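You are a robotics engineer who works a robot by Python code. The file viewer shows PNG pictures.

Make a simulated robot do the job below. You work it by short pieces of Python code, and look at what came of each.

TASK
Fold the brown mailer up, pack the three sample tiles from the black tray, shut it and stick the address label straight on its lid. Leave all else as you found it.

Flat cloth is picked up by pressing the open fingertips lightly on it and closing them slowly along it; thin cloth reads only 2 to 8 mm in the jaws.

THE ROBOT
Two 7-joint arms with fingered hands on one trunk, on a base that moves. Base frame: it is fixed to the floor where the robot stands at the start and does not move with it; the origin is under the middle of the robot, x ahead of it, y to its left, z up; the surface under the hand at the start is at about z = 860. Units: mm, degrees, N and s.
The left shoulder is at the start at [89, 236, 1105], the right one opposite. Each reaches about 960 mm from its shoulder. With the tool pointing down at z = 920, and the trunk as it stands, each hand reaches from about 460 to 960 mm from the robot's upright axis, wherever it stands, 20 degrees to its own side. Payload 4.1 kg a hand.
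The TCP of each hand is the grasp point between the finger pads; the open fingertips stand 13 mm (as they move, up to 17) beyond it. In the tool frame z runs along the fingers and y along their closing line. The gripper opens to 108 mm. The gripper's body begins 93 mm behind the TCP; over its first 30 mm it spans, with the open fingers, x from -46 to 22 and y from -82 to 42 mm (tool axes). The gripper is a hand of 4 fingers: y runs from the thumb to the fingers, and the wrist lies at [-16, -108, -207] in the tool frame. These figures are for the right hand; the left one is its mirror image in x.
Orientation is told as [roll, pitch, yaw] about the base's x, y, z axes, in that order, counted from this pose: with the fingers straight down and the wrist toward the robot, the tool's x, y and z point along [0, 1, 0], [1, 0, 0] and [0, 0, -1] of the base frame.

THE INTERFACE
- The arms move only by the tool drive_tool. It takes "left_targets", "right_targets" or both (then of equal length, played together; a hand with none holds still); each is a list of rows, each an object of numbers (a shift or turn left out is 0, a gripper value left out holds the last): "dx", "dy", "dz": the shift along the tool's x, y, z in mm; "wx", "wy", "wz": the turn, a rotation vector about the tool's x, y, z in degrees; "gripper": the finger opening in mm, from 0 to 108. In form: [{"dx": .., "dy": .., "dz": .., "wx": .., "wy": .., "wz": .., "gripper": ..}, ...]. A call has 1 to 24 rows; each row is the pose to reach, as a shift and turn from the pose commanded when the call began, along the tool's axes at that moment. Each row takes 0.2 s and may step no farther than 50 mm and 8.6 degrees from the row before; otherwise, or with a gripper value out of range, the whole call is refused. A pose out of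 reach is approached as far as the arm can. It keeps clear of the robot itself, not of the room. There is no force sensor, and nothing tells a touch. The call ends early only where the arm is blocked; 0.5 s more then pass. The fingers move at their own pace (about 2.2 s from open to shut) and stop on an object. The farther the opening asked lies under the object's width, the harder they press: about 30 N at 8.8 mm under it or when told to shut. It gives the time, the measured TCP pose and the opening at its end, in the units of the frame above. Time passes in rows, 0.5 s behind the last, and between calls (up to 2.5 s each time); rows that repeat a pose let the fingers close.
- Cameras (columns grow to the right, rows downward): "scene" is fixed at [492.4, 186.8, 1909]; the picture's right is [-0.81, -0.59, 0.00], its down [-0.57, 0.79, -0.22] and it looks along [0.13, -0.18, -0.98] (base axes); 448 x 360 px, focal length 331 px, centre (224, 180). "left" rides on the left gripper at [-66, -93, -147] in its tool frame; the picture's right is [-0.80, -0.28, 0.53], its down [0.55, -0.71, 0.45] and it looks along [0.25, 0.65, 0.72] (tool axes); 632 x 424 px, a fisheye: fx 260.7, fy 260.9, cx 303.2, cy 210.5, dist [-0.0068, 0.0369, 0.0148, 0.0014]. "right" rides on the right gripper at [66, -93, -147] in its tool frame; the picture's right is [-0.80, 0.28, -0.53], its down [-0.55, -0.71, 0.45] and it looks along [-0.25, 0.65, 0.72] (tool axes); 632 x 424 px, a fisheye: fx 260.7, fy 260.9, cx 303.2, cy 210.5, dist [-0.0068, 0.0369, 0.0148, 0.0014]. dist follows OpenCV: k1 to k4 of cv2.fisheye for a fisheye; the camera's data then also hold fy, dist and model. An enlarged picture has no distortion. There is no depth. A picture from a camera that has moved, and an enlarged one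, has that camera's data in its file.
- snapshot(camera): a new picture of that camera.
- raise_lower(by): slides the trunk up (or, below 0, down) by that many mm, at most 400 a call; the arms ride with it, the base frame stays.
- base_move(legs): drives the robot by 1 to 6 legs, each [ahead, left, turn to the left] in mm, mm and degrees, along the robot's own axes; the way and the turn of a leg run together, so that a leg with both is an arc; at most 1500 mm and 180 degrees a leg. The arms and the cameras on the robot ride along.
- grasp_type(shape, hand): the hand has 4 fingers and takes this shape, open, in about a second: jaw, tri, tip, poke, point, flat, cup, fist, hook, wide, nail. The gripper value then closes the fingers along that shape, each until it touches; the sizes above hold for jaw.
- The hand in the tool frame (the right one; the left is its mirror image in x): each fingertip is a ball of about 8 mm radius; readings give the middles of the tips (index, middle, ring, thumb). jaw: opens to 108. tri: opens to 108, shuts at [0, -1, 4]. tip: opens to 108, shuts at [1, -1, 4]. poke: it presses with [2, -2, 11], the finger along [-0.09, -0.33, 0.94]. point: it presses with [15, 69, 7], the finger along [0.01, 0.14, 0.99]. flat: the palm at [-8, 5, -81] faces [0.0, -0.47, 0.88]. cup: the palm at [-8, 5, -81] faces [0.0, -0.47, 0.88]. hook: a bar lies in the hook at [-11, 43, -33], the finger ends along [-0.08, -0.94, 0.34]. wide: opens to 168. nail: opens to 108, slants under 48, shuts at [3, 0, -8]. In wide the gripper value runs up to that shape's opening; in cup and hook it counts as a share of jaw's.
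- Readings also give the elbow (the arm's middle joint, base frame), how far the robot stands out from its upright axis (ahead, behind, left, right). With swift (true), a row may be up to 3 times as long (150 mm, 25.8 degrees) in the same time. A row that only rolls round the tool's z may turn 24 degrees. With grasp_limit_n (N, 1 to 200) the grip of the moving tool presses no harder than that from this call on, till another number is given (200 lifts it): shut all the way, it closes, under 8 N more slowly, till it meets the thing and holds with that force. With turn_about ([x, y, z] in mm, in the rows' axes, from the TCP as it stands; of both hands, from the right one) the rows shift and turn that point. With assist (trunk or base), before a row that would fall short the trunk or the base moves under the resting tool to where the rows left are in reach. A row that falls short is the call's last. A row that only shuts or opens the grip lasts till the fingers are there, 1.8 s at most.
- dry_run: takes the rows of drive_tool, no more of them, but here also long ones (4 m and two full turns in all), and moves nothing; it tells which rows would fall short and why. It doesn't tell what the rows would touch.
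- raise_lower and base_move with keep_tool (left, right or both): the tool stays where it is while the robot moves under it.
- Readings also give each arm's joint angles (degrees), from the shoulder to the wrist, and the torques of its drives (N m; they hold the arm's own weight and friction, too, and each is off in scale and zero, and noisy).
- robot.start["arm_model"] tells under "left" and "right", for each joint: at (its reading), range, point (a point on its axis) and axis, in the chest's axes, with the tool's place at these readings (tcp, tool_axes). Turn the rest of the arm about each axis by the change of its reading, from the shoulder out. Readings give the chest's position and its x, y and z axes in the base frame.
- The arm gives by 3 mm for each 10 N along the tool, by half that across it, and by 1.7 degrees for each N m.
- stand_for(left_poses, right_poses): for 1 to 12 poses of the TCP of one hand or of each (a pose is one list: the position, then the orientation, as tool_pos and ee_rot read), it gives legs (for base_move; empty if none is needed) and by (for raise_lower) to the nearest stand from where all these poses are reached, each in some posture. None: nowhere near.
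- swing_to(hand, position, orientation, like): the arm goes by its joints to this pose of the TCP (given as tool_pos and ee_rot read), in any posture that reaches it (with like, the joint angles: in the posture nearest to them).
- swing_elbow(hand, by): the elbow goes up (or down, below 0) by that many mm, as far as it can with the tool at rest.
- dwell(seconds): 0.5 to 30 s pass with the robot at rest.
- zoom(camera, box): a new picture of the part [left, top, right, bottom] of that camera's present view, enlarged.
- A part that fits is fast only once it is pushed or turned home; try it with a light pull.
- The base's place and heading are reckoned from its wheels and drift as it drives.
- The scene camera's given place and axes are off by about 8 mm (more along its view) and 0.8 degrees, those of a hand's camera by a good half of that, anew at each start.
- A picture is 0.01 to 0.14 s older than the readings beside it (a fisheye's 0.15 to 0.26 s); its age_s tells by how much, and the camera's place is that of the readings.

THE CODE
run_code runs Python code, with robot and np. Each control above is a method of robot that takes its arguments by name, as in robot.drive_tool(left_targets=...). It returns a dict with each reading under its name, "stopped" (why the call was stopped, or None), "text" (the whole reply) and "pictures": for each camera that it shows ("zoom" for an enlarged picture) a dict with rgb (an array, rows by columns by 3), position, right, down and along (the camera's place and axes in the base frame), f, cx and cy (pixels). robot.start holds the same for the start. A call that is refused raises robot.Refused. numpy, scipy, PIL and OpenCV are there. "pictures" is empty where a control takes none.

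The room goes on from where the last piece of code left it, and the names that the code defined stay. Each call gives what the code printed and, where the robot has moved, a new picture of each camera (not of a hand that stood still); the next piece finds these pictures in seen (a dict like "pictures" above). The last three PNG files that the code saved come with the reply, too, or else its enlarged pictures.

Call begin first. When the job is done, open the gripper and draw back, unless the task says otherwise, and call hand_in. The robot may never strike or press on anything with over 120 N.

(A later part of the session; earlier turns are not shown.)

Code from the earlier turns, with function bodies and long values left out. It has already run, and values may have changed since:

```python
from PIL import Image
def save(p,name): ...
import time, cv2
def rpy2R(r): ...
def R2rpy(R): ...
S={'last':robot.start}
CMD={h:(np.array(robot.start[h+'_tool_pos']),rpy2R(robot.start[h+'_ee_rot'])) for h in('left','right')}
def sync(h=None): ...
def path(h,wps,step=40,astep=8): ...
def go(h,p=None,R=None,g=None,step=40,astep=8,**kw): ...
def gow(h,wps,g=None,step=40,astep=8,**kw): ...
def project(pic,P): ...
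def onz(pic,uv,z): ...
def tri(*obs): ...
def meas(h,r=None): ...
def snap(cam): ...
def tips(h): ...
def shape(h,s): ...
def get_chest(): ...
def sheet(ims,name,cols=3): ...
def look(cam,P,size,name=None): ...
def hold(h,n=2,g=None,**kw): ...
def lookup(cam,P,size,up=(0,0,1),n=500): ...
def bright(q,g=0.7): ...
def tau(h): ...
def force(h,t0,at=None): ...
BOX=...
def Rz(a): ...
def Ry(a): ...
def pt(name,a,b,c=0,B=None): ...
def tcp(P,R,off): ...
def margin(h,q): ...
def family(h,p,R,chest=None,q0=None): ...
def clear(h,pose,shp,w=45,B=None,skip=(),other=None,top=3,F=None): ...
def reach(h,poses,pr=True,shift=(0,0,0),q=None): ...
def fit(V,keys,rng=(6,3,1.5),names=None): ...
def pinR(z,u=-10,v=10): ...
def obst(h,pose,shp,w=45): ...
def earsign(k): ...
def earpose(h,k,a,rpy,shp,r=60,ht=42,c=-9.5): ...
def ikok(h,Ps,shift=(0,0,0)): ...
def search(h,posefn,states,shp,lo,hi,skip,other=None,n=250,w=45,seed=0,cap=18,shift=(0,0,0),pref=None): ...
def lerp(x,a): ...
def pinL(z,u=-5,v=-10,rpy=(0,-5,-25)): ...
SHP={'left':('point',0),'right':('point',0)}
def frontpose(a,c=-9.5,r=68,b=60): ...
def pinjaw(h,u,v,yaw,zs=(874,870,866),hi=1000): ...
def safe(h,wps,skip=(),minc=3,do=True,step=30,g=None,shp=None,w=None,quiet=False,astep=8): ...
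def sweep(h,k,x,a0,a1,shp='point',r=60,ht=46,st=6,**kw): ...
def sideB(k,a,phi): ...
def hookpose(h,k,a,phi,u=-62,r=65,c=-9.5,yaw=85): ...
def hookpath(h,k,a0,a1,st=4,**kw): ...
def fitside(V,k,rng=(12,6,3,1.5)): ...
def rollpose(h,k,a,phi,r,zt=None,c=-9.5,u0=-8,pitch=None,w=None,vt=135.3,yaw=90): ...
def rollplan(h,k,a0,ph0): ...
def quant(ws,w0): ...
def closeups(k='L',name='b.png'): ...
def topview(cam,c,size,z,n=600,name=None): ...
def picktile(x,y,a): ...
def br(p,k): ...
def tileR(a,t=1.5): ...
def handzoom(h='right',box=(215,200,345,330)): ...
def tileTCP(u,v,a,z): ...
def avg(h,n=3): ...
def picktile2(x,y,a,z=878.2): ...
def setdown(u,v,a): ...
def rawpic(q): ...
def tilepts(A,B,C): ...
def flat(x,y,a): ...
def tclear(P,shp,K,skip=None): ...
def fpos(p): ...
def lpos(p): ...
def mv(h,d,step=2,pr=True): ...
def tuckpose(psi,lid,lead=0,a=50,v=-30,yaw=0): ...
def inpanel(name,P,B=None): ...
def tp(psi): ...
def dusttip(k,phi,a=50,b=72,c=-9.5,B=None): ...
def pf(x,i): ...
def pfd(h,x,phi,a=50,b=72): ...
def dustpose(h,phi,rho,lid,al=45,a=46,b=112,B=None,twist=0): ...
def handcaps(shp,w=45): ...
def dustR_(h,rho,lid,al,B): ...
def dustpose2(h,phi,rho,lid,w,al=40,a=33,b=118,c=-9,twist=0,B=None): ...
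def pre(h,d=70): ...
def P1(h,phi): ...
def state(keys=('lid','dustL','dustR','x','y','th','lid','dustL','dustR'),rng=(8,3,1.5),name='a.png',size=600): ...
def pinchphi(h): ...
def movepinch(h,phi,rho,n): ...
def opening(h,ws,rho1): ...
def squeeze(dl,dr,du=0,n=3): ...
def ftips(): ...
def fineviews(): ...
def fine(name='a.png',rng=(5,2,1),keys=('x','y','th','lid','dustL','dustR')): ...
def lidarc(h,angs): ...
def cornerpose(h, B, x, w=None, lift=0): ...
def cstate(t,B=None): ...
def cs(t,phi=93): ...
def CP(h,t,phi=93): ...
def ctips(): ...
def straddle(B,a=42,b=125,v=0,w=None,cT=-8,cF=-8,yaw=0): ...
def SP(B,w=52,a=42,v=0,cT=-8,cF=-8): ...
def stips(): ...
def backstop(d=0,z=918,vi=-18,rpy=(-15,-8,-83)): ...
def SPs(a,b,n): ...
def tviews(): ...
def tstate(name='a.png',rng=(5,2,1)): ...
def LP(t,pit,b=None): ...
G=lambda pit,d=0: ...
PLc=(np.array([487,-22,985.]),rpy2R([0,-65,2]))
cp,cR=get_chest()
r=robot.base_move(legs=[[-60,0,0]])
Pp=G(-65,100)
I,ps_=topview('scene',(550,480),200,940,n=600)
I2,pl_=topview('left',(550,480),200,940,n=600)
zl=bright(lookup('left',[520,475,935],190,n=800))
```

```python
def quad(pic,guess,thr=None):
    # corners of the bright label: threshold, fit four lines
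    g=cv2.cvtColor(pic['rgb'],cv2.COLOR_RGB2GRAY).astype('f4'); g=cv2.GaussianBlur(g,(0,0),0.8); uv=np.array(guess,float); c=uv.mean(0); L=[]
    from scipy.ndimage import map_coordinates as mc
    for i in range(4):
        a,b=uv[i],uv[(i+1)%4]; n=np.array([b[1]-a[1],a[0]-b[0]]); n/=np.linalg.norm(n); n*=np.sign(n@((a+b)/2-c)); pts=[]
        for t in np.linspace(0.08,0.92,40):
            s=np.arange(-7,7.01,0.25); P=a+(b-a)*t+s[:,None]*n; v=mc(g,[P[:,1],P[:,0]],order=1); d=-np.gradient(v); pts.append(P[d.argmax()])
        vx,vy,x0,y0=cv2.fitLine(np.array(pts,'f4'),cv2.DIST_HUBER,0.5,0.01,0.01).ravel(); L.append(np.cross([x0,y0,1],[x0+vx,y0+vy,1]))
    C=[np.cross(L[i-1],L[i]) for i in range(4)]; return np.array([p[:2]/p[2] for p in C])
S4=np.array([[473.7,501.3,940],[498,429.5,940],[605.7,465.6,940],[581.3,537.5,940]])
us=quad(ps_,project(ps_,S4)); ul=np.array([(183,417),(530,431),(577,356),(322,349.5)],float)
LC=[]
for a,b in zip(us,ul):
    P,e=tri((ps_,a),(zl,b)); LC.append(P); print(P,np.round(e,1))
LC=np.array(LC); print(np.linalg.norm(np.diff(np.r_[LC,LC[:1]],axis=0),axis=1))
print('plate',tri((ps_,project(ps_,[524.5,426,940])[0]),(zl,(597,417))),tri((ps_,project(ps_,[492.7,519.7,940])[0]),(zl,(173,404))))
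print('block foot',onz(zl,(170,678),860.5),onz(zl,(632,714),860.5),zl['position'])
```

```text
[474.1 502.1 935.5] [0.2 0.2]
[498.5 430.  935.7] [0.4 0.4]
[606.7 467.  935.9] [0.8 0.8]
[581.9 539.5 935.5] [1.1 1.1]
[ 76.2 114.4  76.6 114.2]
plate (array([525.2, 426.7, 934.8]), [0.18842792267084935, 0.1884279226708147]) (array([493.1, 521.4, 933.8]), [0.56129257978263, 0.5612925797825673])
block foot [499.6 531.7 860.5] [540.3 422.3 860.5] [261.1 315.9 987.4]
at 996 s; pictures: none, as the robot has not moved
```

```python
nc=(LC[0]+LC[1])/2; fc=(LC[2]+LC[3])/2; dl=(fc-nc)/np.linalg.norm(fc-nc); yawl=np.degrees(np.arctan2(dl[1],dl[0])); print(nc,yawl)
Rg=rpy2R([0,-74,yawl]); pg=tcp(nc+dl*11,Rg,[0,-0.5,3.7])
hold('left',2,26,quiet=True); SHP['left']=('tri',26)
for d in (50,0): print(clear('left',(pg-dl*d,Rg),'tri',26,top=2))
gow('left',[(pg-dl*60+[0,0,12],Rg),(pg-dl*25,Rg)],step=15)
e=avg('left',4)-CMD['left'][0]; print(e)
go('left',pg-e,step=5); tL=tau('left'); T=tips('left'); print(T,(T-nc)@dl)
sheet([bright(lookup('left',nc+dl*15,110,n=650)),topview('scene',(520,478),150,936,n=650)[0]],'a.png')
```

```text
[486.3 466.  935.6] 19.01905349624786
[(36.2, 'table', 'thumb0'), (238.9, 'sideL', 'cam')]
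[(19.1, 'table', 'cam'), (231.5, 'sideL', 'cam')]
left pos [467.2 459.6 937.1] rpy [ -0.6 -74.   19.7] err [-2.6 -0.7 -0. ] [-0.2 -0.1  0.1] w 26.5 elb [  81.  604. 1099.] q [ 32.  68. -84.  98. -62. -91. 138.]
[-2.4 -2.1 -0.8]
left pos [493.3 467.3 938. ] rpy [ -0.6 -74.   19.7] err [-2.5 -3.4  0.1] [-0.2 -0.1  0.1] w 26.5 elb [  93.  596. 1100.] q [ 35.  67. -84.  94. -61. -89. 141.]
[[504.9 462.2 955.4]
 [499.6 478.8 958. ]
 [427.3 472.9 947.3]
 [489.7 467.7 916. ]] [ 16.4  16.8 -53.5   3.8]
at 1003 s; pictures: scene, left, a.png
```

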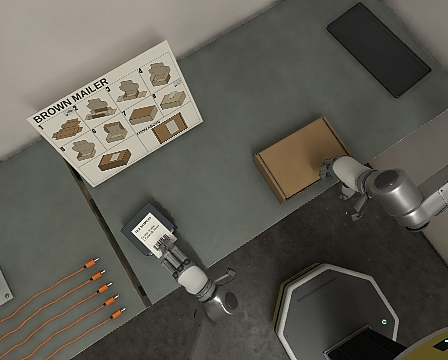

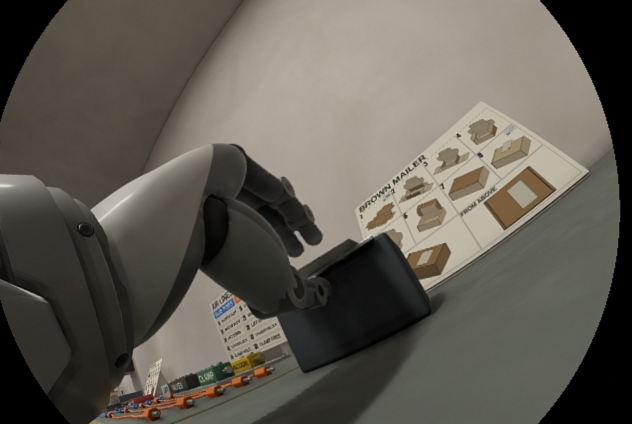

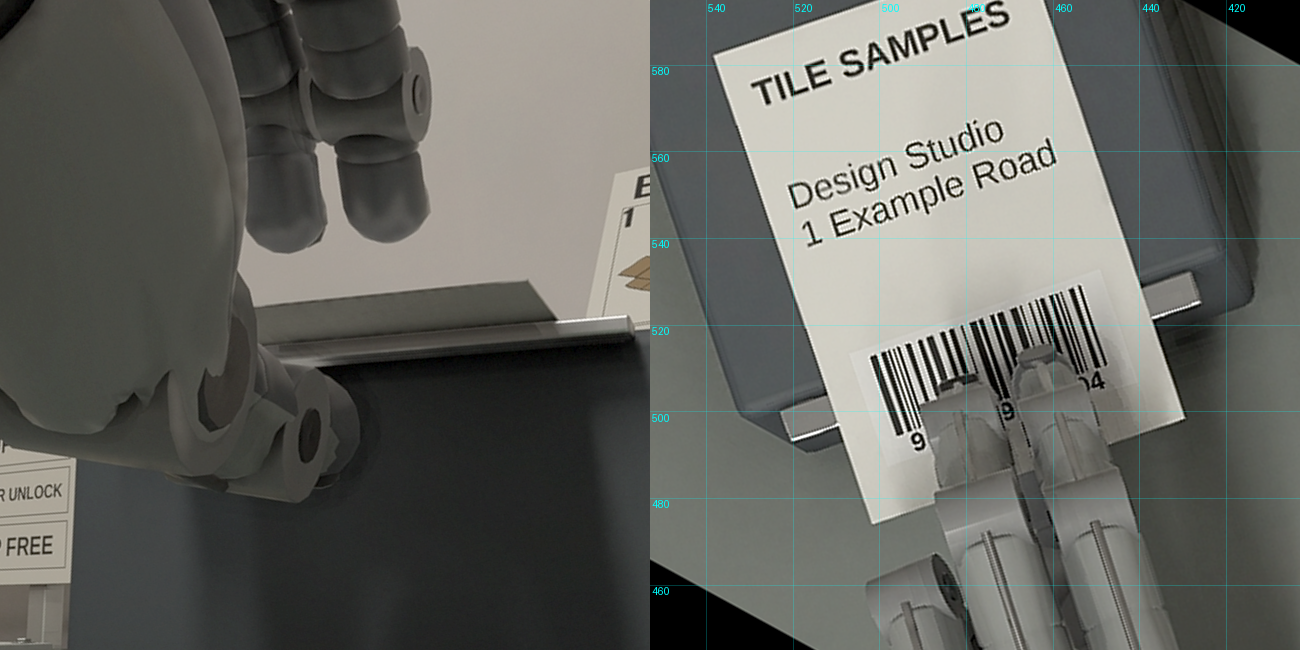

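```python
go('left',CMD['left'][0]+dl*2.5,step=3,quiet=True)
hold('left',2,12,quiet=True,grasp_limit_n=15); hold('left',4,0); SHP['left']=('tri',0)
T=tips('left'); print(T,(T-nc)@dl,force('left',tL))
def lview(name='a.png'):
    p,R=meas('left'); c=p+R[:,2]*45
    sheet([bright(lookup('left',c,170,n=650)),topview('scene',c[:2],190,c[2],n=650)[0]],name)
lview()
```

```text
left pos [495.7 469.3 937.8] rpy [ -0.5 -74.2  19.6] err [-2.5 -2.2 -0.2] [-0.1 -0.2  0.1] w 0.0 elb [  94.  597. 1098.] q [ 35.  67. -84.  94. -61. -89. 141.]
[[503.3 461.9 942.1]
 [497.1 479.9 940.8]
 [423.7 472.9 949. ]
 [495.9 468.9 929.7]] [ 14.7  14.8 -56.9  10. ] [ 0.7 -1.5  0.7]
at 1006 s; pictures: scene, left, a.png
```

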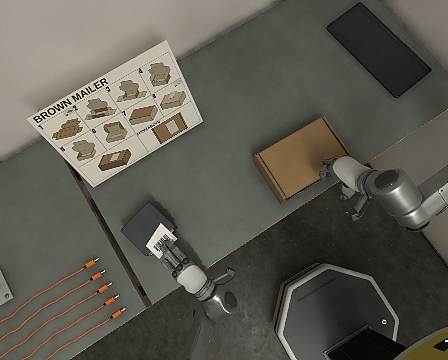

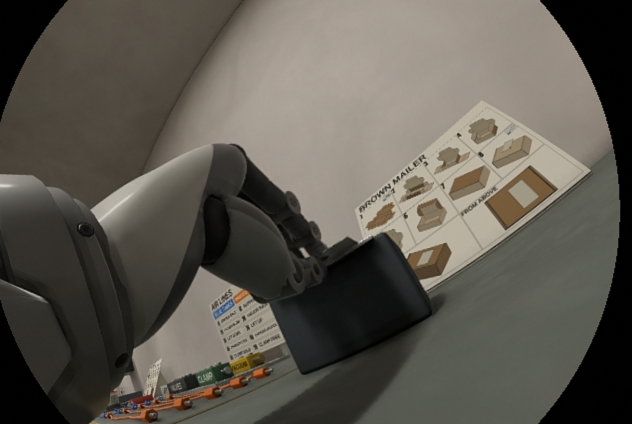

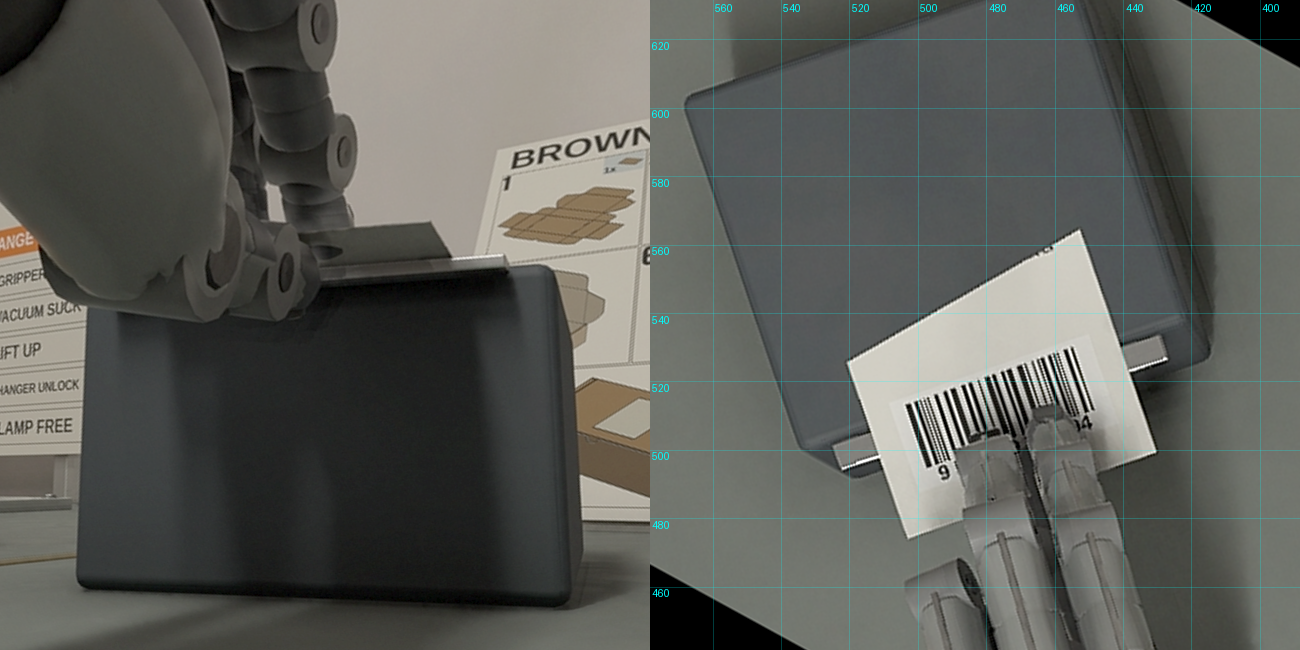

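```python
for d in ([0,0,4]-dl*3,[0,0,6]-dl*5):
    go('left',CMD['left'][0]+d,step=2,quiet=True); print(meas('left')[0]-CMD['left'][0],force('left',tL),S['last']['left_fingertips'])
lview()
```

```text
[-1.2 -2.2 -0. ] [-0.2 -1.   0.2] [[-9.5, 5.4, 3.4], [9.6, 4.2, 3.8], [27.4, -4.6, -70.9], [-0.7, -6.8, 2.2]]
[-1.1 -1.7  0.5] [ 0.8 -1.6 -0.2] [[-9.5, 5.4, 3.4], [9.6, 4.2, 3.8], [27.4, -4.6, -70.9], [-0.7, -6.8, 2.2]]
at 1009 s; pictures: scene, left, a.png
```

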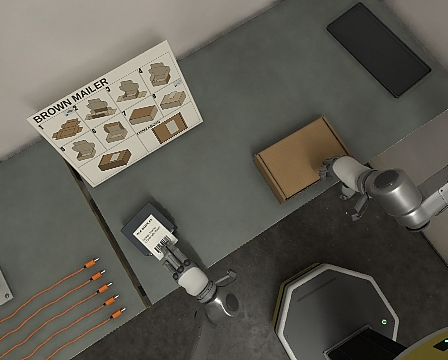

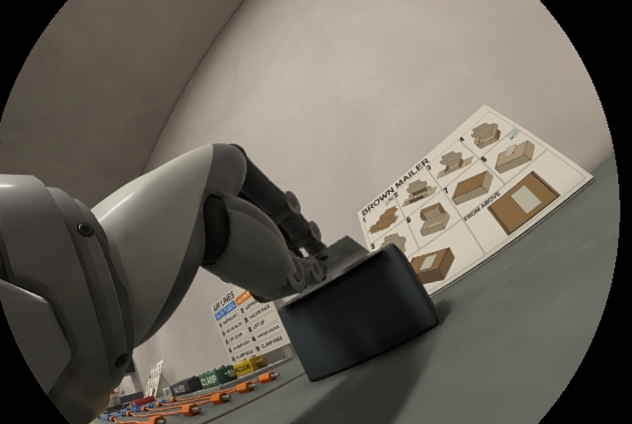

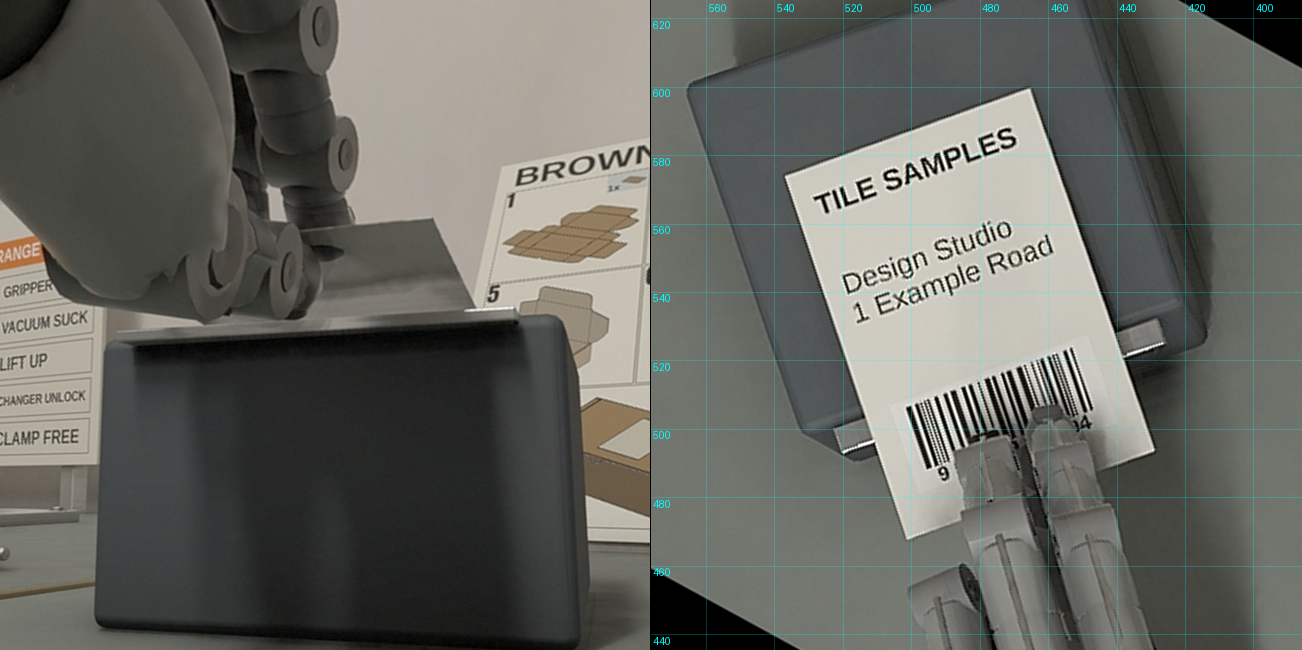

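```python
go('left',CMD['left'][0]+[0,0,30]-dl*5,step=6,quiet=True); go('left',CMD['left'][0]+[0,0,40]-dl*10,step=12); robot.dwell(seconds=0.6)
p,R=meas('left'); c=p+R[:,2]*50
zs=look('scene',c,190); zl=look('left',c,170)
sheet([bright(zs),bright(zl)],'a.png')
print(S['last']['left_fingertips'])
```

```text
left pos [ 474.9  463.5 1018.2] rpy [ -0.6 -74.1  19.6] err [-1.5 -0.4  0.3] [-0.1 -0.1  0. ] w 0.0 elb [  75.  621. 1148.] q [ 36.  76. -82. 109. -58. -89. 133.]
[[-9.5, 5.4, 3.4], [9.0, 4.6, 3.9], [27.4, -4.6, -70.9], [-1.2, -7.0, 2.2]]
at 1012 s; pictures: scene, left, a.png
```

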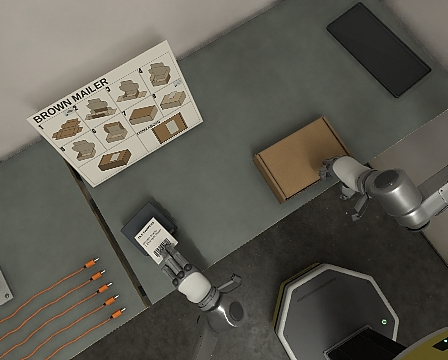

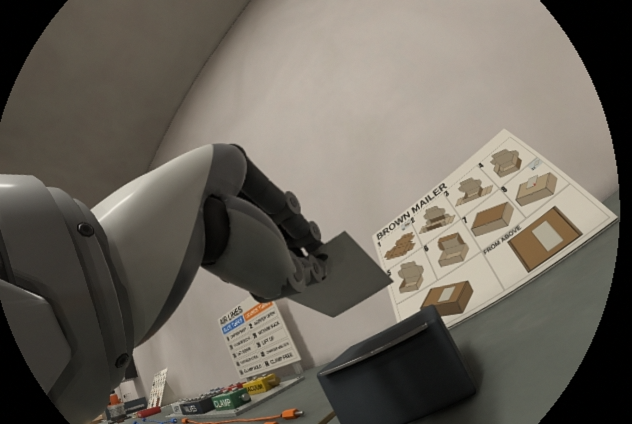

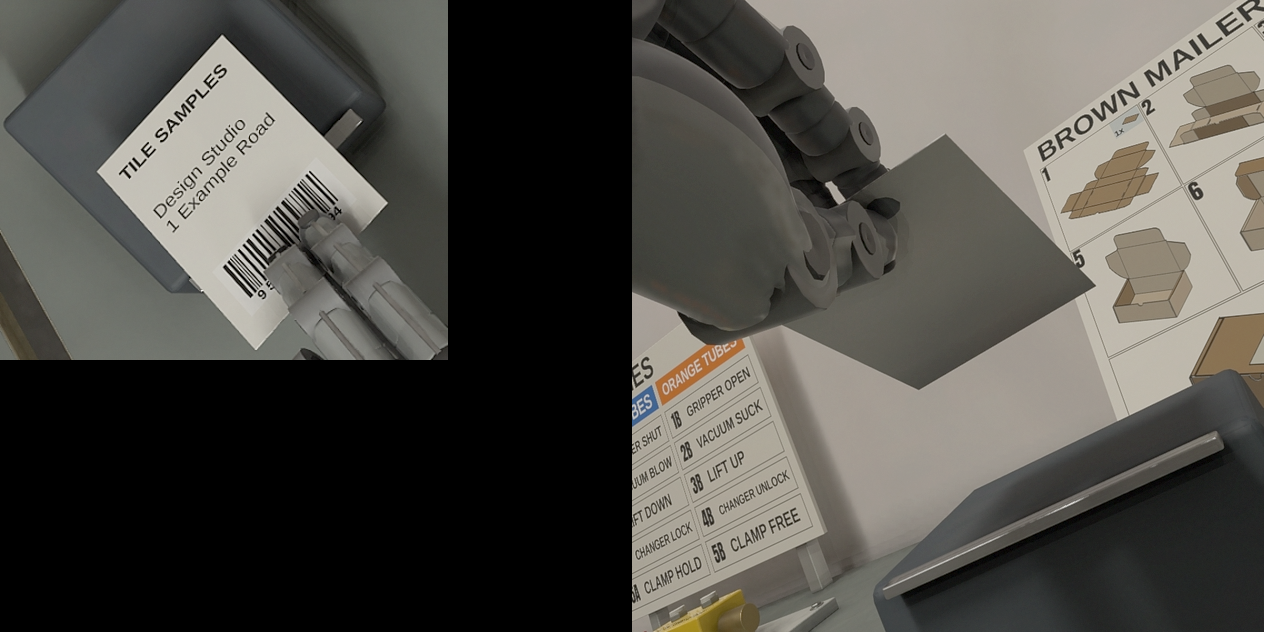

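```python
from scipy.optimize import least_squares
LM=np.array([[-57.15,38.1,0],[-57.15,-38.1,0],[57.15,-38.1,0],[57.15,38.1,0]])  # BL,BR,TR,TL
def fitlabel(obs,x0):
    def res(x):
        P=x[:3]+LM@rpy2R(x[3:]).T; out=[]
        for pic,idx,uv in obs:
            d=np.linalg.norm(P[idx]-pic['position'],axis=1)[:,None]; out.append(((project(pic,P[idx])-np.array(uv,float))*d/pic['f']).ravel())
        return np.concatenate(out)
    s=least_squares(res,x0); print('label',s.x,'rms %.2f'%np.sqrt(np.mean(s.fun**2))); return s.x
us=quad(zs,[(256,350),(388,203),(222,35),(97,171)])
ol=(zl,[1,2,3],[(314,134),(464,286),(287,390)])
xL=fitlabel([(zs,[0,1,2,3],us),ol],np.r_[c,0,10,19]); xL2=fitlabel([ol],xL); xL3=fitlabel([(zs,[0,1,2,3],us)],xL)
p,R=meas('left'); LT=(R.T@(xL[:3]-p),R.T@rpy2R(xL[3:])); print(LT)
```

```text
label [516.6 476.6 997.4  21.3 177.8 -70.2] rms 0.44
label [518.4 478.3 997.9  21.8 177.7 -70.1] rms 0.00
label [ 516.5  475.7 1000.3   21.4  178.2  -70.4] rms 0.06
(array([-1.2, -8. , 47.7]), array([[-0. ,  1. ,  0. ],
       [-0.1, -0. ,  1. ],
       [ 1. , -0. ,  0.1]]))
at 1012 s; pictures: none, as the robot has not moved
```

```python
safe('right',[([500,-130,1030],rpy2R([0,0,25])),([570,-230,1030],rpy2R([0,0,70]))],step=30)
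shape('right','poke'); SHP['right']=('poke',0); hold('right',1,quiet=True,grasp_limit_n=200); print(S['last']['right_fingertips'])
V=[look('scene',pt('base',0,0,60),380),snap('right')]; fit(V,['x','y','th','lid','x','y','th'],rng=(3,1.5,0.6))
def labelpose(slope=24,h=0,u=59,v=0,dyaw=0):
    Q=Rz(BOX['th']+dyaw)@Ry(slope); far=pt('lid',81.5-u,v,-1)+[0,0,h]; c=far-Q[:,0]*57.15
    R=Q@LT[1].T; return (c-R@LT[0],R)
print((Ry(24))[:,0],pt('lid',22,0,-1))
P=labelpose(); print(P[0],R2rpy(P[1]),clear('left',P,'tri',0),clear('left',P,'tri',12))
Ph=labelpose(h=20)
safe('left',[([470,330,1040],rpy2R([0,-72,15])),(Ph[0]+[-5,120,25],Ph[1]),Ph],step=20,astep=5)
print(S['last']['left_fingertips'])
```

```text
path right clear ((56.3, 'front', 'middle2'), 1) of 28 block 409 ik margin 14 elbow 473
right pos [ 571.6 -231.1 1030.3] rpy [ 0.1 -0.1 70.1] err [ 1.6 -1.1  0.3] [0.1 0.1 0.1] w 52.2 elb [ 228. -460. 1292.] q [ 82.  66. -79.  85. 122. -55. -42.]
right poke [[3.1, 1.4, 2.7], [-9.7, -3.8, -45.7], [-26.9, -8.0, -52.4], [6.7, -0.8, -42.9]] 0.0
[[3.7, 0.3, 3.0], [-10.4, -4.0, -50.8], [-26.7, -8.3, -60.3], [6.5, -2.8, -44.1]]
{'x': 529.6, 'y': -23.2, 'th': 2.1, 'lid': 88.3}
[ 0.9  0.  -0.4] [588.4 -21.  942.4]
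[493.1 -23.4 988.5] [  6.3 -71.3  -4.7] [(13.5, 'lid', 'thumb0'), (13.5, 'tuck', 'thumb0'), (16.6, 'front', 'thumb0')] [(12.3, 'lid', 'thumb0'), (12.3, 'tuck', 'thumb0'), (15.0, 'front', 'thumb0')]
path left clear ((32.1, 'lid', 'thumb0'), 50) of 51 block 60 ik margin 21 elbow 618
left pos [ 492.8  -23.7 1011.4] rpy [  5.8 -71.4  -4.4] err [-0.3 -0.2  2.9] [-0.2 -0.1 -0.1] w 0.0 elb [ 254.  320. 1011.] q [ 54.  19. -87.  94. -55. -95. 101.]
[[-9.2, 2.7, 3.8], [9.0, 3.5, 4.4], [27.4, -4.6, -70.9], [-1.2, -7.0, 2.2]]
at 1025 s; pictures: scene, right, left, 1824_zoom.png
```

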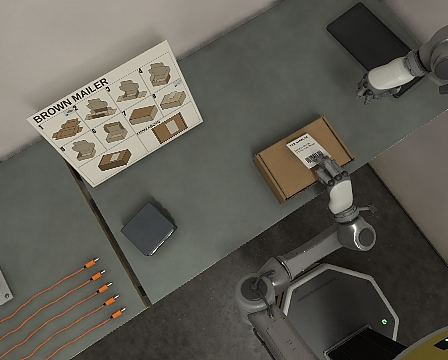

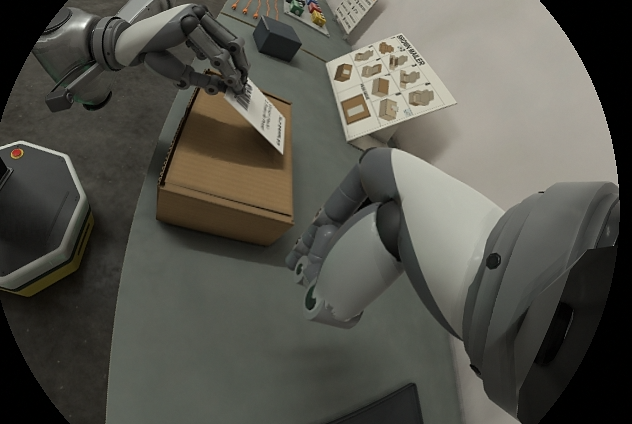

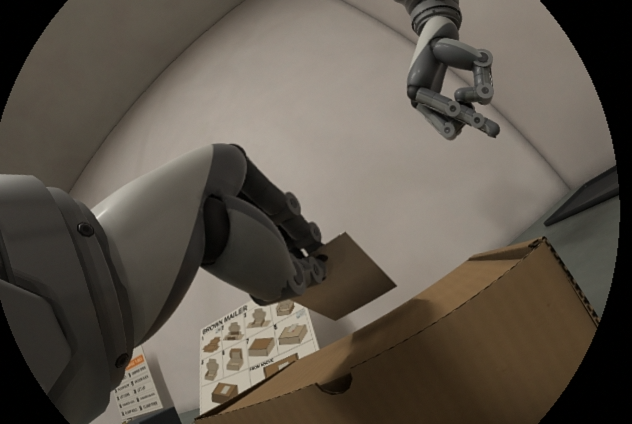

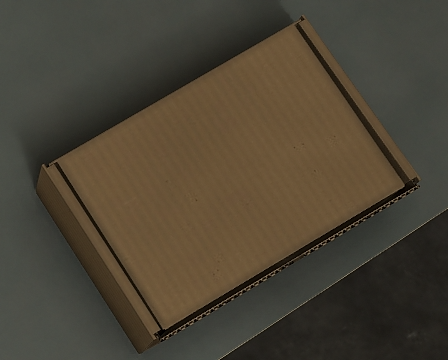

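```python
robot.dwell(seconds=0.6); p,R=meas('left'); c=p+R@LT[0]
zs=look('scene',[535,-22,950],330); zr=look('right',[535,-22,955],250); zl=look('left',c,170)
sheet([bright(zr),bright(zl)],'a.png'); Image.fromarray(bright(zs)['rgb']).resize((896,720),Image.BICUBIC).save('b.png')
Pc=c+LM@(R@LT[1]).T; print(project(zs,Pc),project(zr,Pc),project(zl,Pc))
```

```text
[[241.8 245.3]
 [337.  188.4]
 [233.7  87. ]
 [144.  139.3]] [[297.9 168.7]
 [271.4 282.2]
 [468.4 461.9]
 [468.7 354.2]] [[ 79.3 268.8]
 [303.5 116.2]
 [447.1 261.7]
 [276.7 361.7]]
at 1026 s; pictures: scene, a.png, b.png
```

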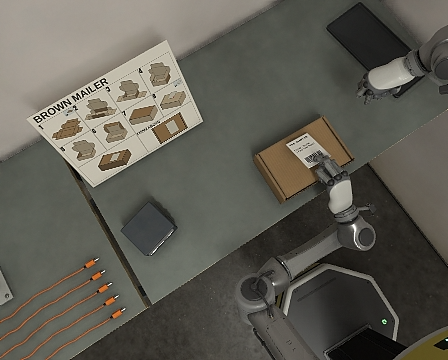

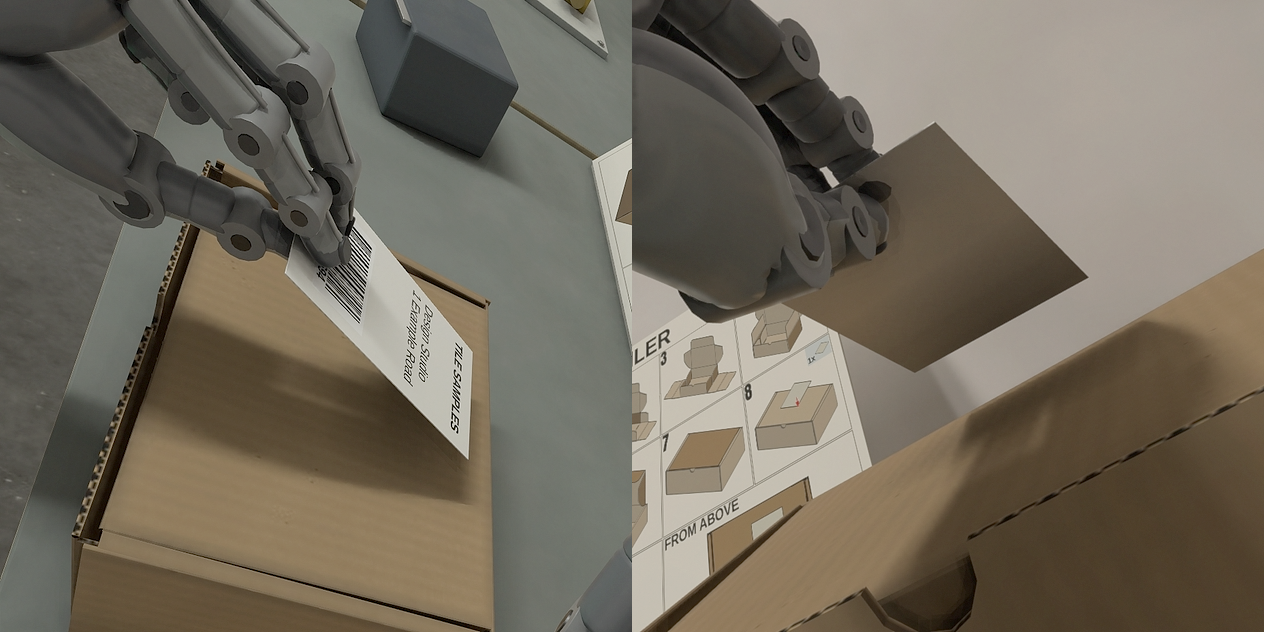

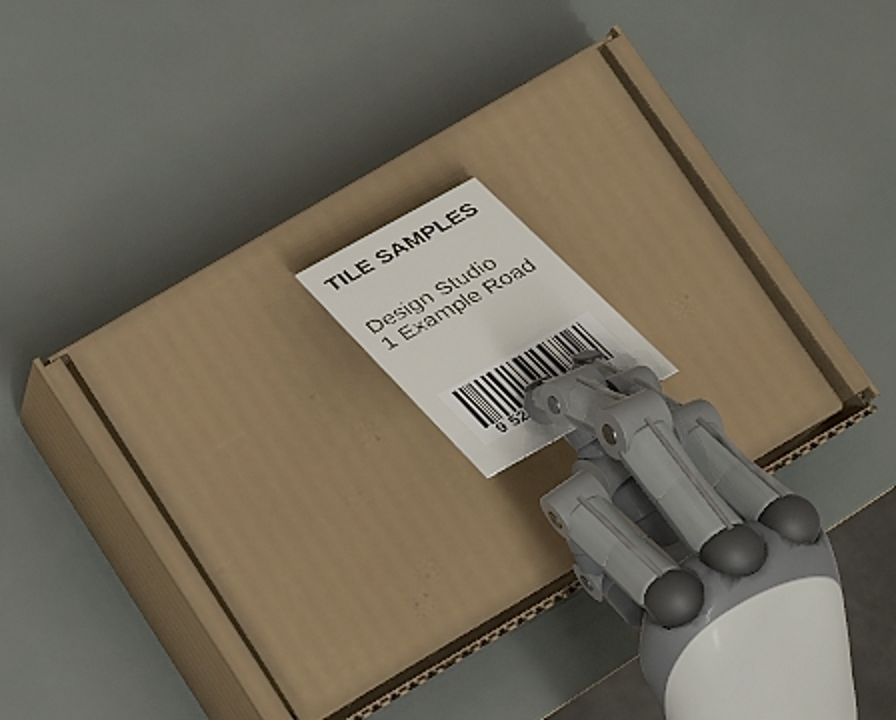

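```python
us=quad(zs,np.array([(488,478),(679,372),(474,177),(295,274)])/2-0.25); print(us)
x0=np.r_[c,R2rpy(R@LT[1])]
obs=[(zs,[0,1,2,3],us),(zr,[1,2,3],[(285,272),(468,459),(472,350)]),(zl,[1,2,3],[(303,121),(456,277),(284,372)])]
def desc(x):
    Q=rpy2R(x[3:]); far=x[:3]+Q[:,0]*57.15
    print('  far edge',far,'yaw of long axis %.2f'%np.degrees(np.arctan2(Q[1,0],Q[0,0])),'yaw by far edge %.2f'%np.degrees(np.arctan2(-Q[0,1],Q[1,1])),'slope %.1f roll %.2f'%(-np.degrees(np.arcsin(Q[2,0])),np.degrees(np.arcsin(Q[2,1]))))
xL=fitlabel(obs,x0); desc(xL)
for o in ([obs[0]],[obs[2]],obs[:2]): desc(fitlabel(o,xL))
hl,hr,fr,fl=[onz(zs,np.array(q)/2-0.25,z) for q,z in (((68,354),942),((600,42),942),((842,410),938),((300,718),938))]
print(hl,hr,fr,fl,(hl+hr+fr+fl)/4,np.degrees(np.arctan2(-(hl-hr)[0],(hl-hr)[1])),np.degrees(np.arctan2((hr-fr)[1],(hr-fr)[0])),np.degrees(np.arctan2((hl-fl)[1],(hl-fl)[0])))
print(tri((zs,np.array((68,354))/2-.25),(zr,(487,306))),tri((zs,np.array((842,410))/2-.25),(zr,(100,529))))
```

```text
[[243.9 239.5]
 [337.5 183.3]
 [236.9  88.1]
 [146.5 137.3]]
label [ 536.9  -23.3  989.7 -152.5   -1.3   91.2] rms 2.25
  far edge [587.6 -21.6 963.3] yaw of long axis 1.89 yaw by far edge 1.23 slope 27.5 roll 1.27
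label [ 537.9  -28.5  981.1 -153.8   -0.7   91.3] rms 0.45
  far edge [589.1 -27.1 955.8] yaw of long axis 1.64 yaw by far edge 1.30 slope 26.2 roll 0.70
label [ 539.6  -22.1  986.6 -152.6   -0.9   90.9] rms 0.00
  far edge [590.3 -20.9 960.3] yaw of long axis 1.39 yaw by far edge 0.94 slope 27.4 roll 0.86
label [ 536.3  -23.8  993.6 -153.1   -1.2   91.3] rms 0.78
  far edge [587.3 -22.1 967.8] yaw of long axis 1.91 yaw by far edge 1.32 slope 26.9 roll 1.15
[605.6  93.3 942. ] [ 614.7 -139.3  942. ] [ 453.4 -140.5  938. ] [451.1  88.1 938. ] [531.2 -24.6 940. ] 2.2315795383093966 0.4363263008344078 1.9048410988863003
(array([605.1,  94.4, 947.4]), [0.6808488470515695, 0.6808488470516854]) (array([ 455. , -138.8,  941. ]), [1.8434871110472675, 1.8434871110471716])
at 1026 s; pictures: none, as the robot has not moved
```

```python
far=np.array([587.6,-21.6,963.3]); p,R=CMD['left']
Qc=Rz(2.1+0.6)@Ry(-3)@Rz(-2.1)
p1=far+Qc@(p-far)+[0,1.5,0]; R1=Qc@R
go('left',p1,R1,step=3,astep=1,quiet=True); go('left',p1+[0,0,-16],step=4,quiet=True)
ims=[bright(look('right',[560,-22,950],130))]
go('left',p1+[0,0,-21.5],step=2); robot.dwell(seconds=0.5)
ims.append(bright(look('right',[560,-22,950],130))); sheet(ims,'a.png')
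print(clear('left',meas('left'),'tri',0),clear('left',meas('left'),'tri',12))
I,zs=topview('scene',(530,-22),280,944,n=840); I.save('b.png')
```

```text
left pos [490.4 -24.7 984.3] rpy [  6.8 -74.2  -4.4] err [-0.5 -1.6  2.3] [-0.2  0.1  0.2] w 0.0 elb [242. 314. 997.] q [ 51.  17. -89.  88. -59. -96. 104.]
[(8.7, 'lid', 'thumb0'), (8.7, 'tuck', 'thumb0'), (10.8, 'front', 'thumb0')] [(6.6, 'lid', 'thumb1'), (6.6, 'tuck', 'thumb1'), (9.5, 'front', 'thumb0')]
at 1030 s; pictures: scene, left, a.png, b.png
```

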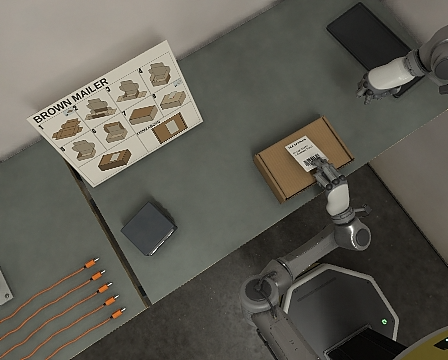

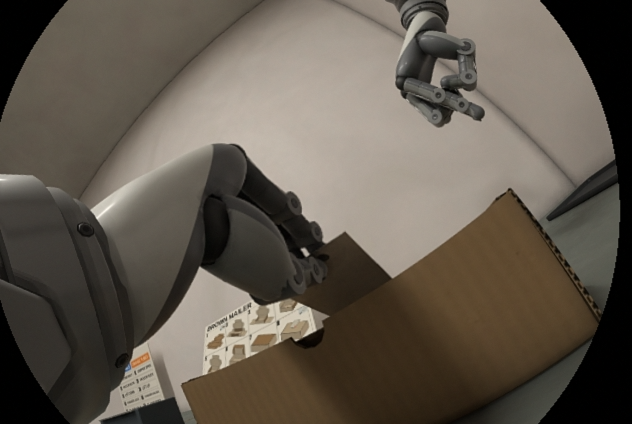

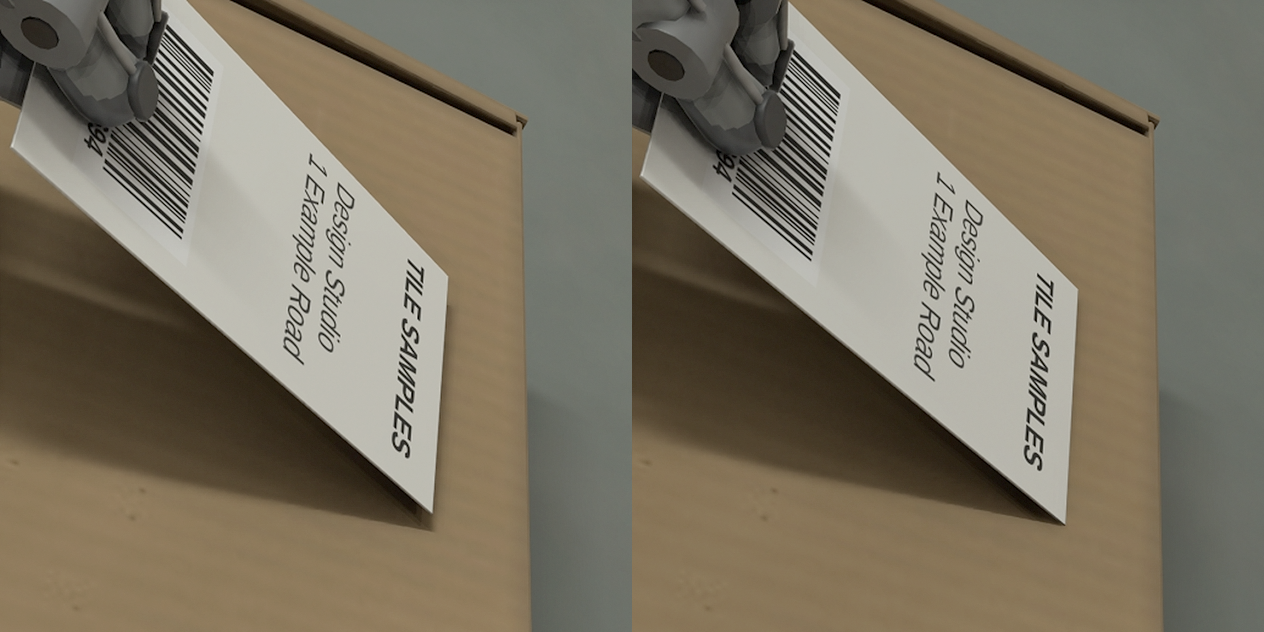

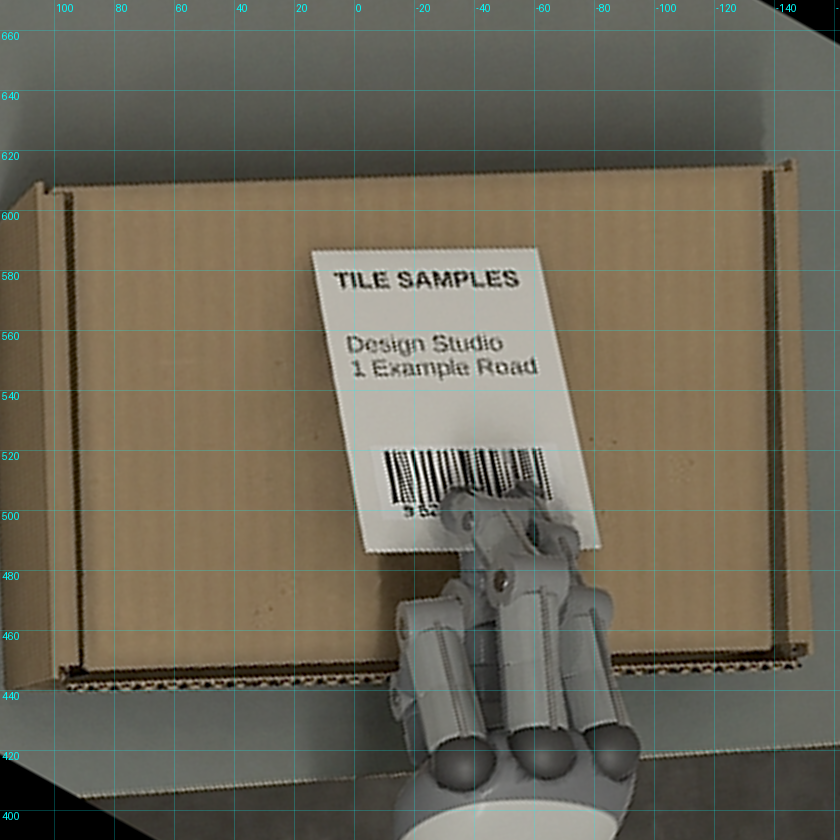

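```python
far=np.array([587,-22,942.]); p,R=CMD['left']; Qc=Rz(1.0); p2=far+Qc@(p-far)+[0,1.3,0]
go('left',p+[0,0,3.5],step=2,quiet=True); go('left',p2+[0,0,3.5],Qc@R,step=1,astep=0.5,quiet=True); go('left',p2+[0,0,-0.7],step=2); robot.dwell(seconds=0.6)
def edgeline(pic,A,B,z,sgn=1,rad=2.5):
    from scipy.ndimage import map_coordinates as mc
    g=cv2.GaussianBlur(cv2.cvtColor(pic['rgb'],cv2.COLOR_RGB2GRAY).astype('f4'),(0,0),0.7); A=np.array(A,float); B=np.array(B,float); d=(B-A)/np.linalg.norm(B-A); n=np.array([-d[1],d[0]]); pts=[]; s=np.arange(-rad,rad+.01,0.1)
    for t in np.linspace(0,1,40):
        P=A+(B-A)*t+s[:,None]*n; uv=project(pic,np.c_[P,np.full(len(P),z)]); v=np.gradient(mc(g,[uv[:,1],uv[:,0]],order=3)); pts.append(P[np.abs(v).argmax()])
    vx,vy,x0,y0=cv2.fitLine(np.array(pts,'f4'),cv2.DIST_HUBER,0.3,0.01,0.01).ravel(); return (np.degrees(np.arctan2(vy,vx))+45)%90-45,np.array([x0,y0])
zs=look('scene',[560,-22,944],300)
print('label far',edgeline(zs,(586,10),(588,-56),944),'hinge',edgeline(zs,(608.3,80),(614.5,-125),944))
I,_=topview('scene',(530,-22),280,944,n=840); I.save('b.png')
```

```text
left pos [490.4 -24.8 982.2] rpy [  7.1 -74.2  -4.1] err [-0.5 -1.3  0.9] [-0.1  0.1 -0.2] w 0.0 elb [245. 311. 998.] q [ 52.  17. -90.  88. -58. -96. 105.]
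label far (np.float32(0.6348953), array([587.8, -23. ], dtype=float32)) hinge (np.float32(1.7679443), array([611.1, -17.2], dtype=float32))
at 1033 s; pictures: scene, b.png
```

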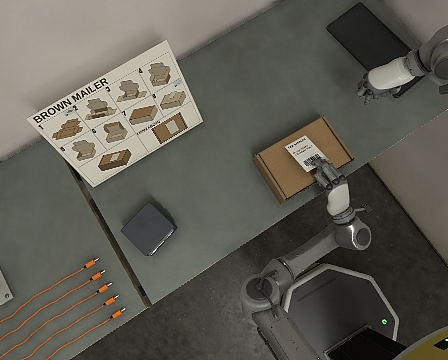

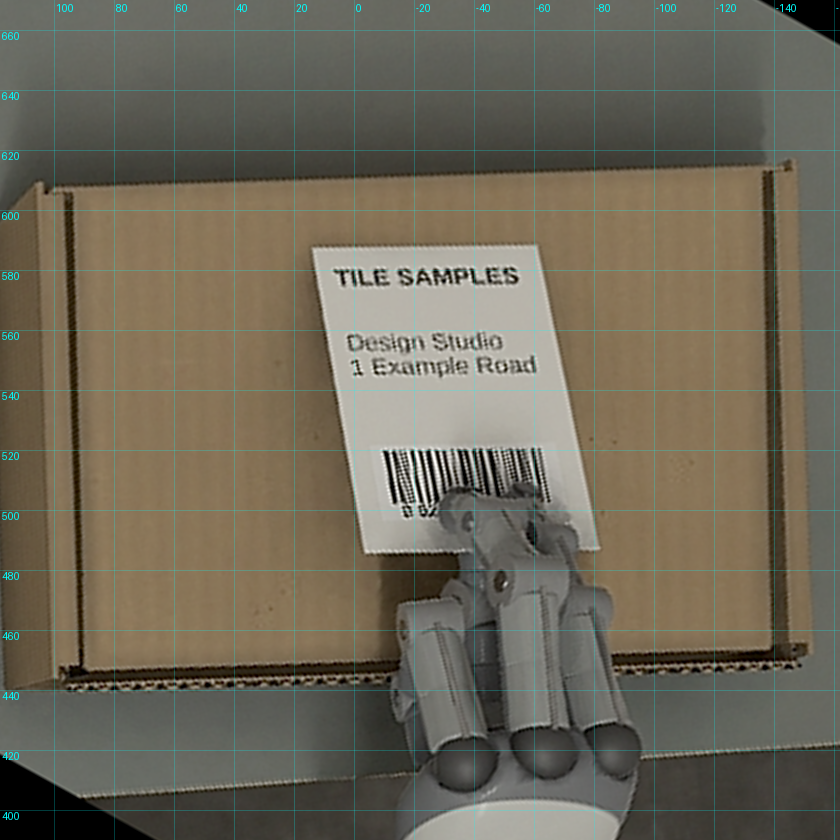

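```python
p,R=CMD['left']; Qc=Rz(1.2); p2=far+Qc@(p-far)+[-0.5,1.2,0]
go('left',p+[0,0,9],step=3,quiet=True); go('left',p2+[0,0,9],Qc@R,step=1,astep=0.5,quiet=True); go('left',p2+[0,0,0.5],step=3); robot.dwell(seconds=0.6)
zs=look('scene',[560,-22,944],300)
print('label far',edgeline(zs,(586,10),(588,-56),944),'hinge',edgeline(zs,(608.3,80),(614.5,-125),944))
I,_=topview('scene',(530,-22),280,944,n=840); I.save('b.png'); sheet([bright(look('right',[560,-22,950],130))],'a.png')
```

```text
left pos [490.5 -26.4 983. ] rpy [  7.1 -74.3  -2.9] err [ 0.  -2.1  1.2] [-0.1 -0.1 -0.2] w 0.0 elb [242. 307. 991.] q [ 51.  16. -89.  87. -59. -97. 104.]
label far (np.float32(2.7041626), array([586.8, -23. ], dtype=float32)) hinge (np.float32(1.7754211), array([611.4, -27.8], dtype=float32))
at 1037 s; pictures: scene, b.png, a.png
```

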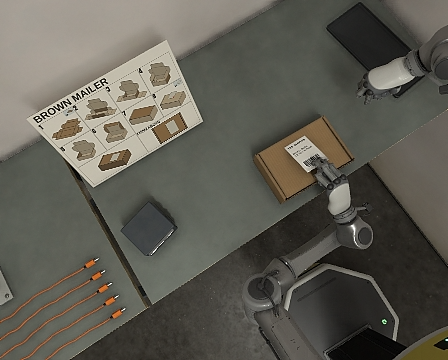

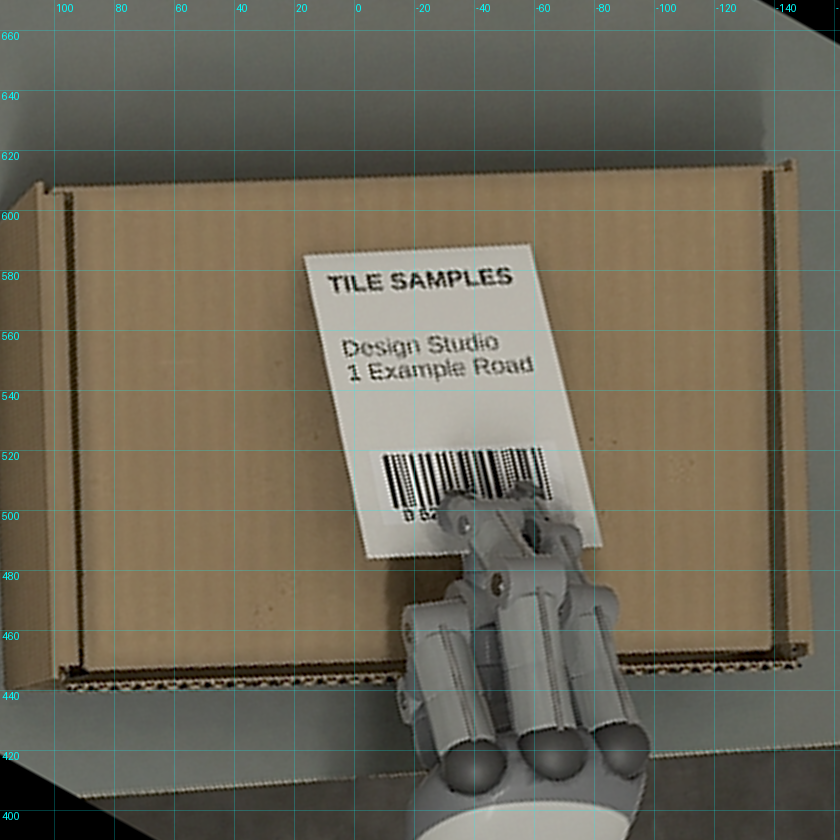

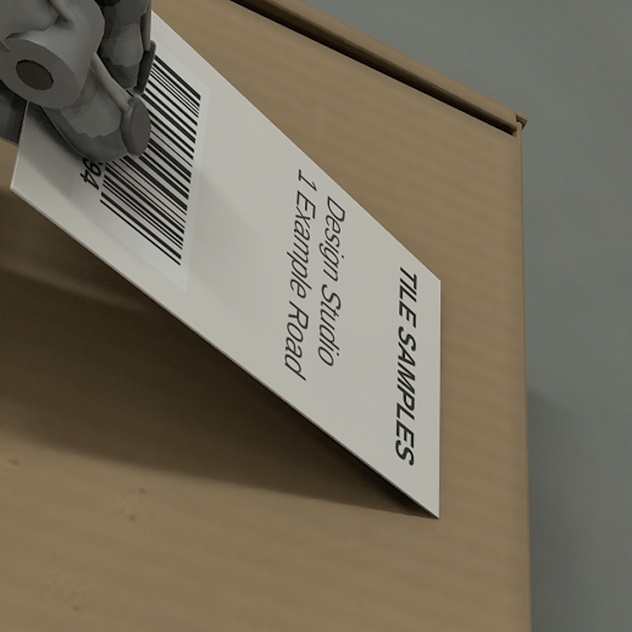

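```python
p,R=CMD['left']; Qc=Rz(-0.9); p2=far+Qc@(p-far)+[0.3,-0.8,0]
go('left',p+[0,0,9],step=3,quiet=True); go('left',p2+[0,0,9],Qc@R,step=1,astep=0.5,quiet=True); go('left',p2,step=3); robot.dwell(seconds=0.6)
zs=look('scene',[560,-22,944],300)
print('label far',edgeline(zs,(586,10),(588,-56),944),'hinge',edgeline(zs,(608.3,80),(614.5,-125),944))
I,_=topview('scene',(530,-22),280,944,n=840); I.save('b.png')
for x in ([0,10,80],[0,0,70],[0,15,90],[10,10,90]):
    Rk=rpy2R(x); P=(tcp([578,-21,955],Rk,[3.7,0.3,3]),Rk); print(x,clear('right',P,'poke',0,skip=(('lid','index2'),),other=(CMD['left'],'tri',0)),ikok('right',path('right',[P])))
```

```text
left pos [491.3 -24.8 983.3] rpy [  7.3 -74.2  -3.6] err [ 0.6 -1.3  1.5] [-0.1  0.   0.2] w 0.0 elb [239. 310. 997.] q [ 51.  16. -89.  88. -59. -96. 104.]
label far (np.float32(1.5039368), array([587.6, -23. ], dtype=float32)) hinge (np.float32(1.7672958), array([611.5, -29.9], dtype=float32))
[0, 10, 80] [(12.7, 'lid', 'index1'), (23.6, 'back', 'index2'), (55.2, 'other index2', 'thumb1')] (np.float64(44.36282375497619), np.float64(440.653410249681))
[0, 0, 70] [(14.9, 'lid', 'index1'), (23.4, 'back', 'index2'), (48.7, 'other index2', 'thumb0')] (np.float64(44.10653528505571), np.float64(446.0524370489194))
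[0, 15, 90] [(11.4, 'lid', 'index1'), (23.9, 'back', 'index2'), (58.2, 'other index2', 'thumb1')] (np.float64(44.30606448370703), np.float64(437.5356005278579))
[10, 10, 90] [(12.5, 'lid', 'index1'), (23.9, 'back', 'index2'), (62.9, 'other index2', 'thumb1')] (np.float64(42.398704230539565), np.float64(435.16042974812797))
at 1041 s; pictures: scene, b.png
```

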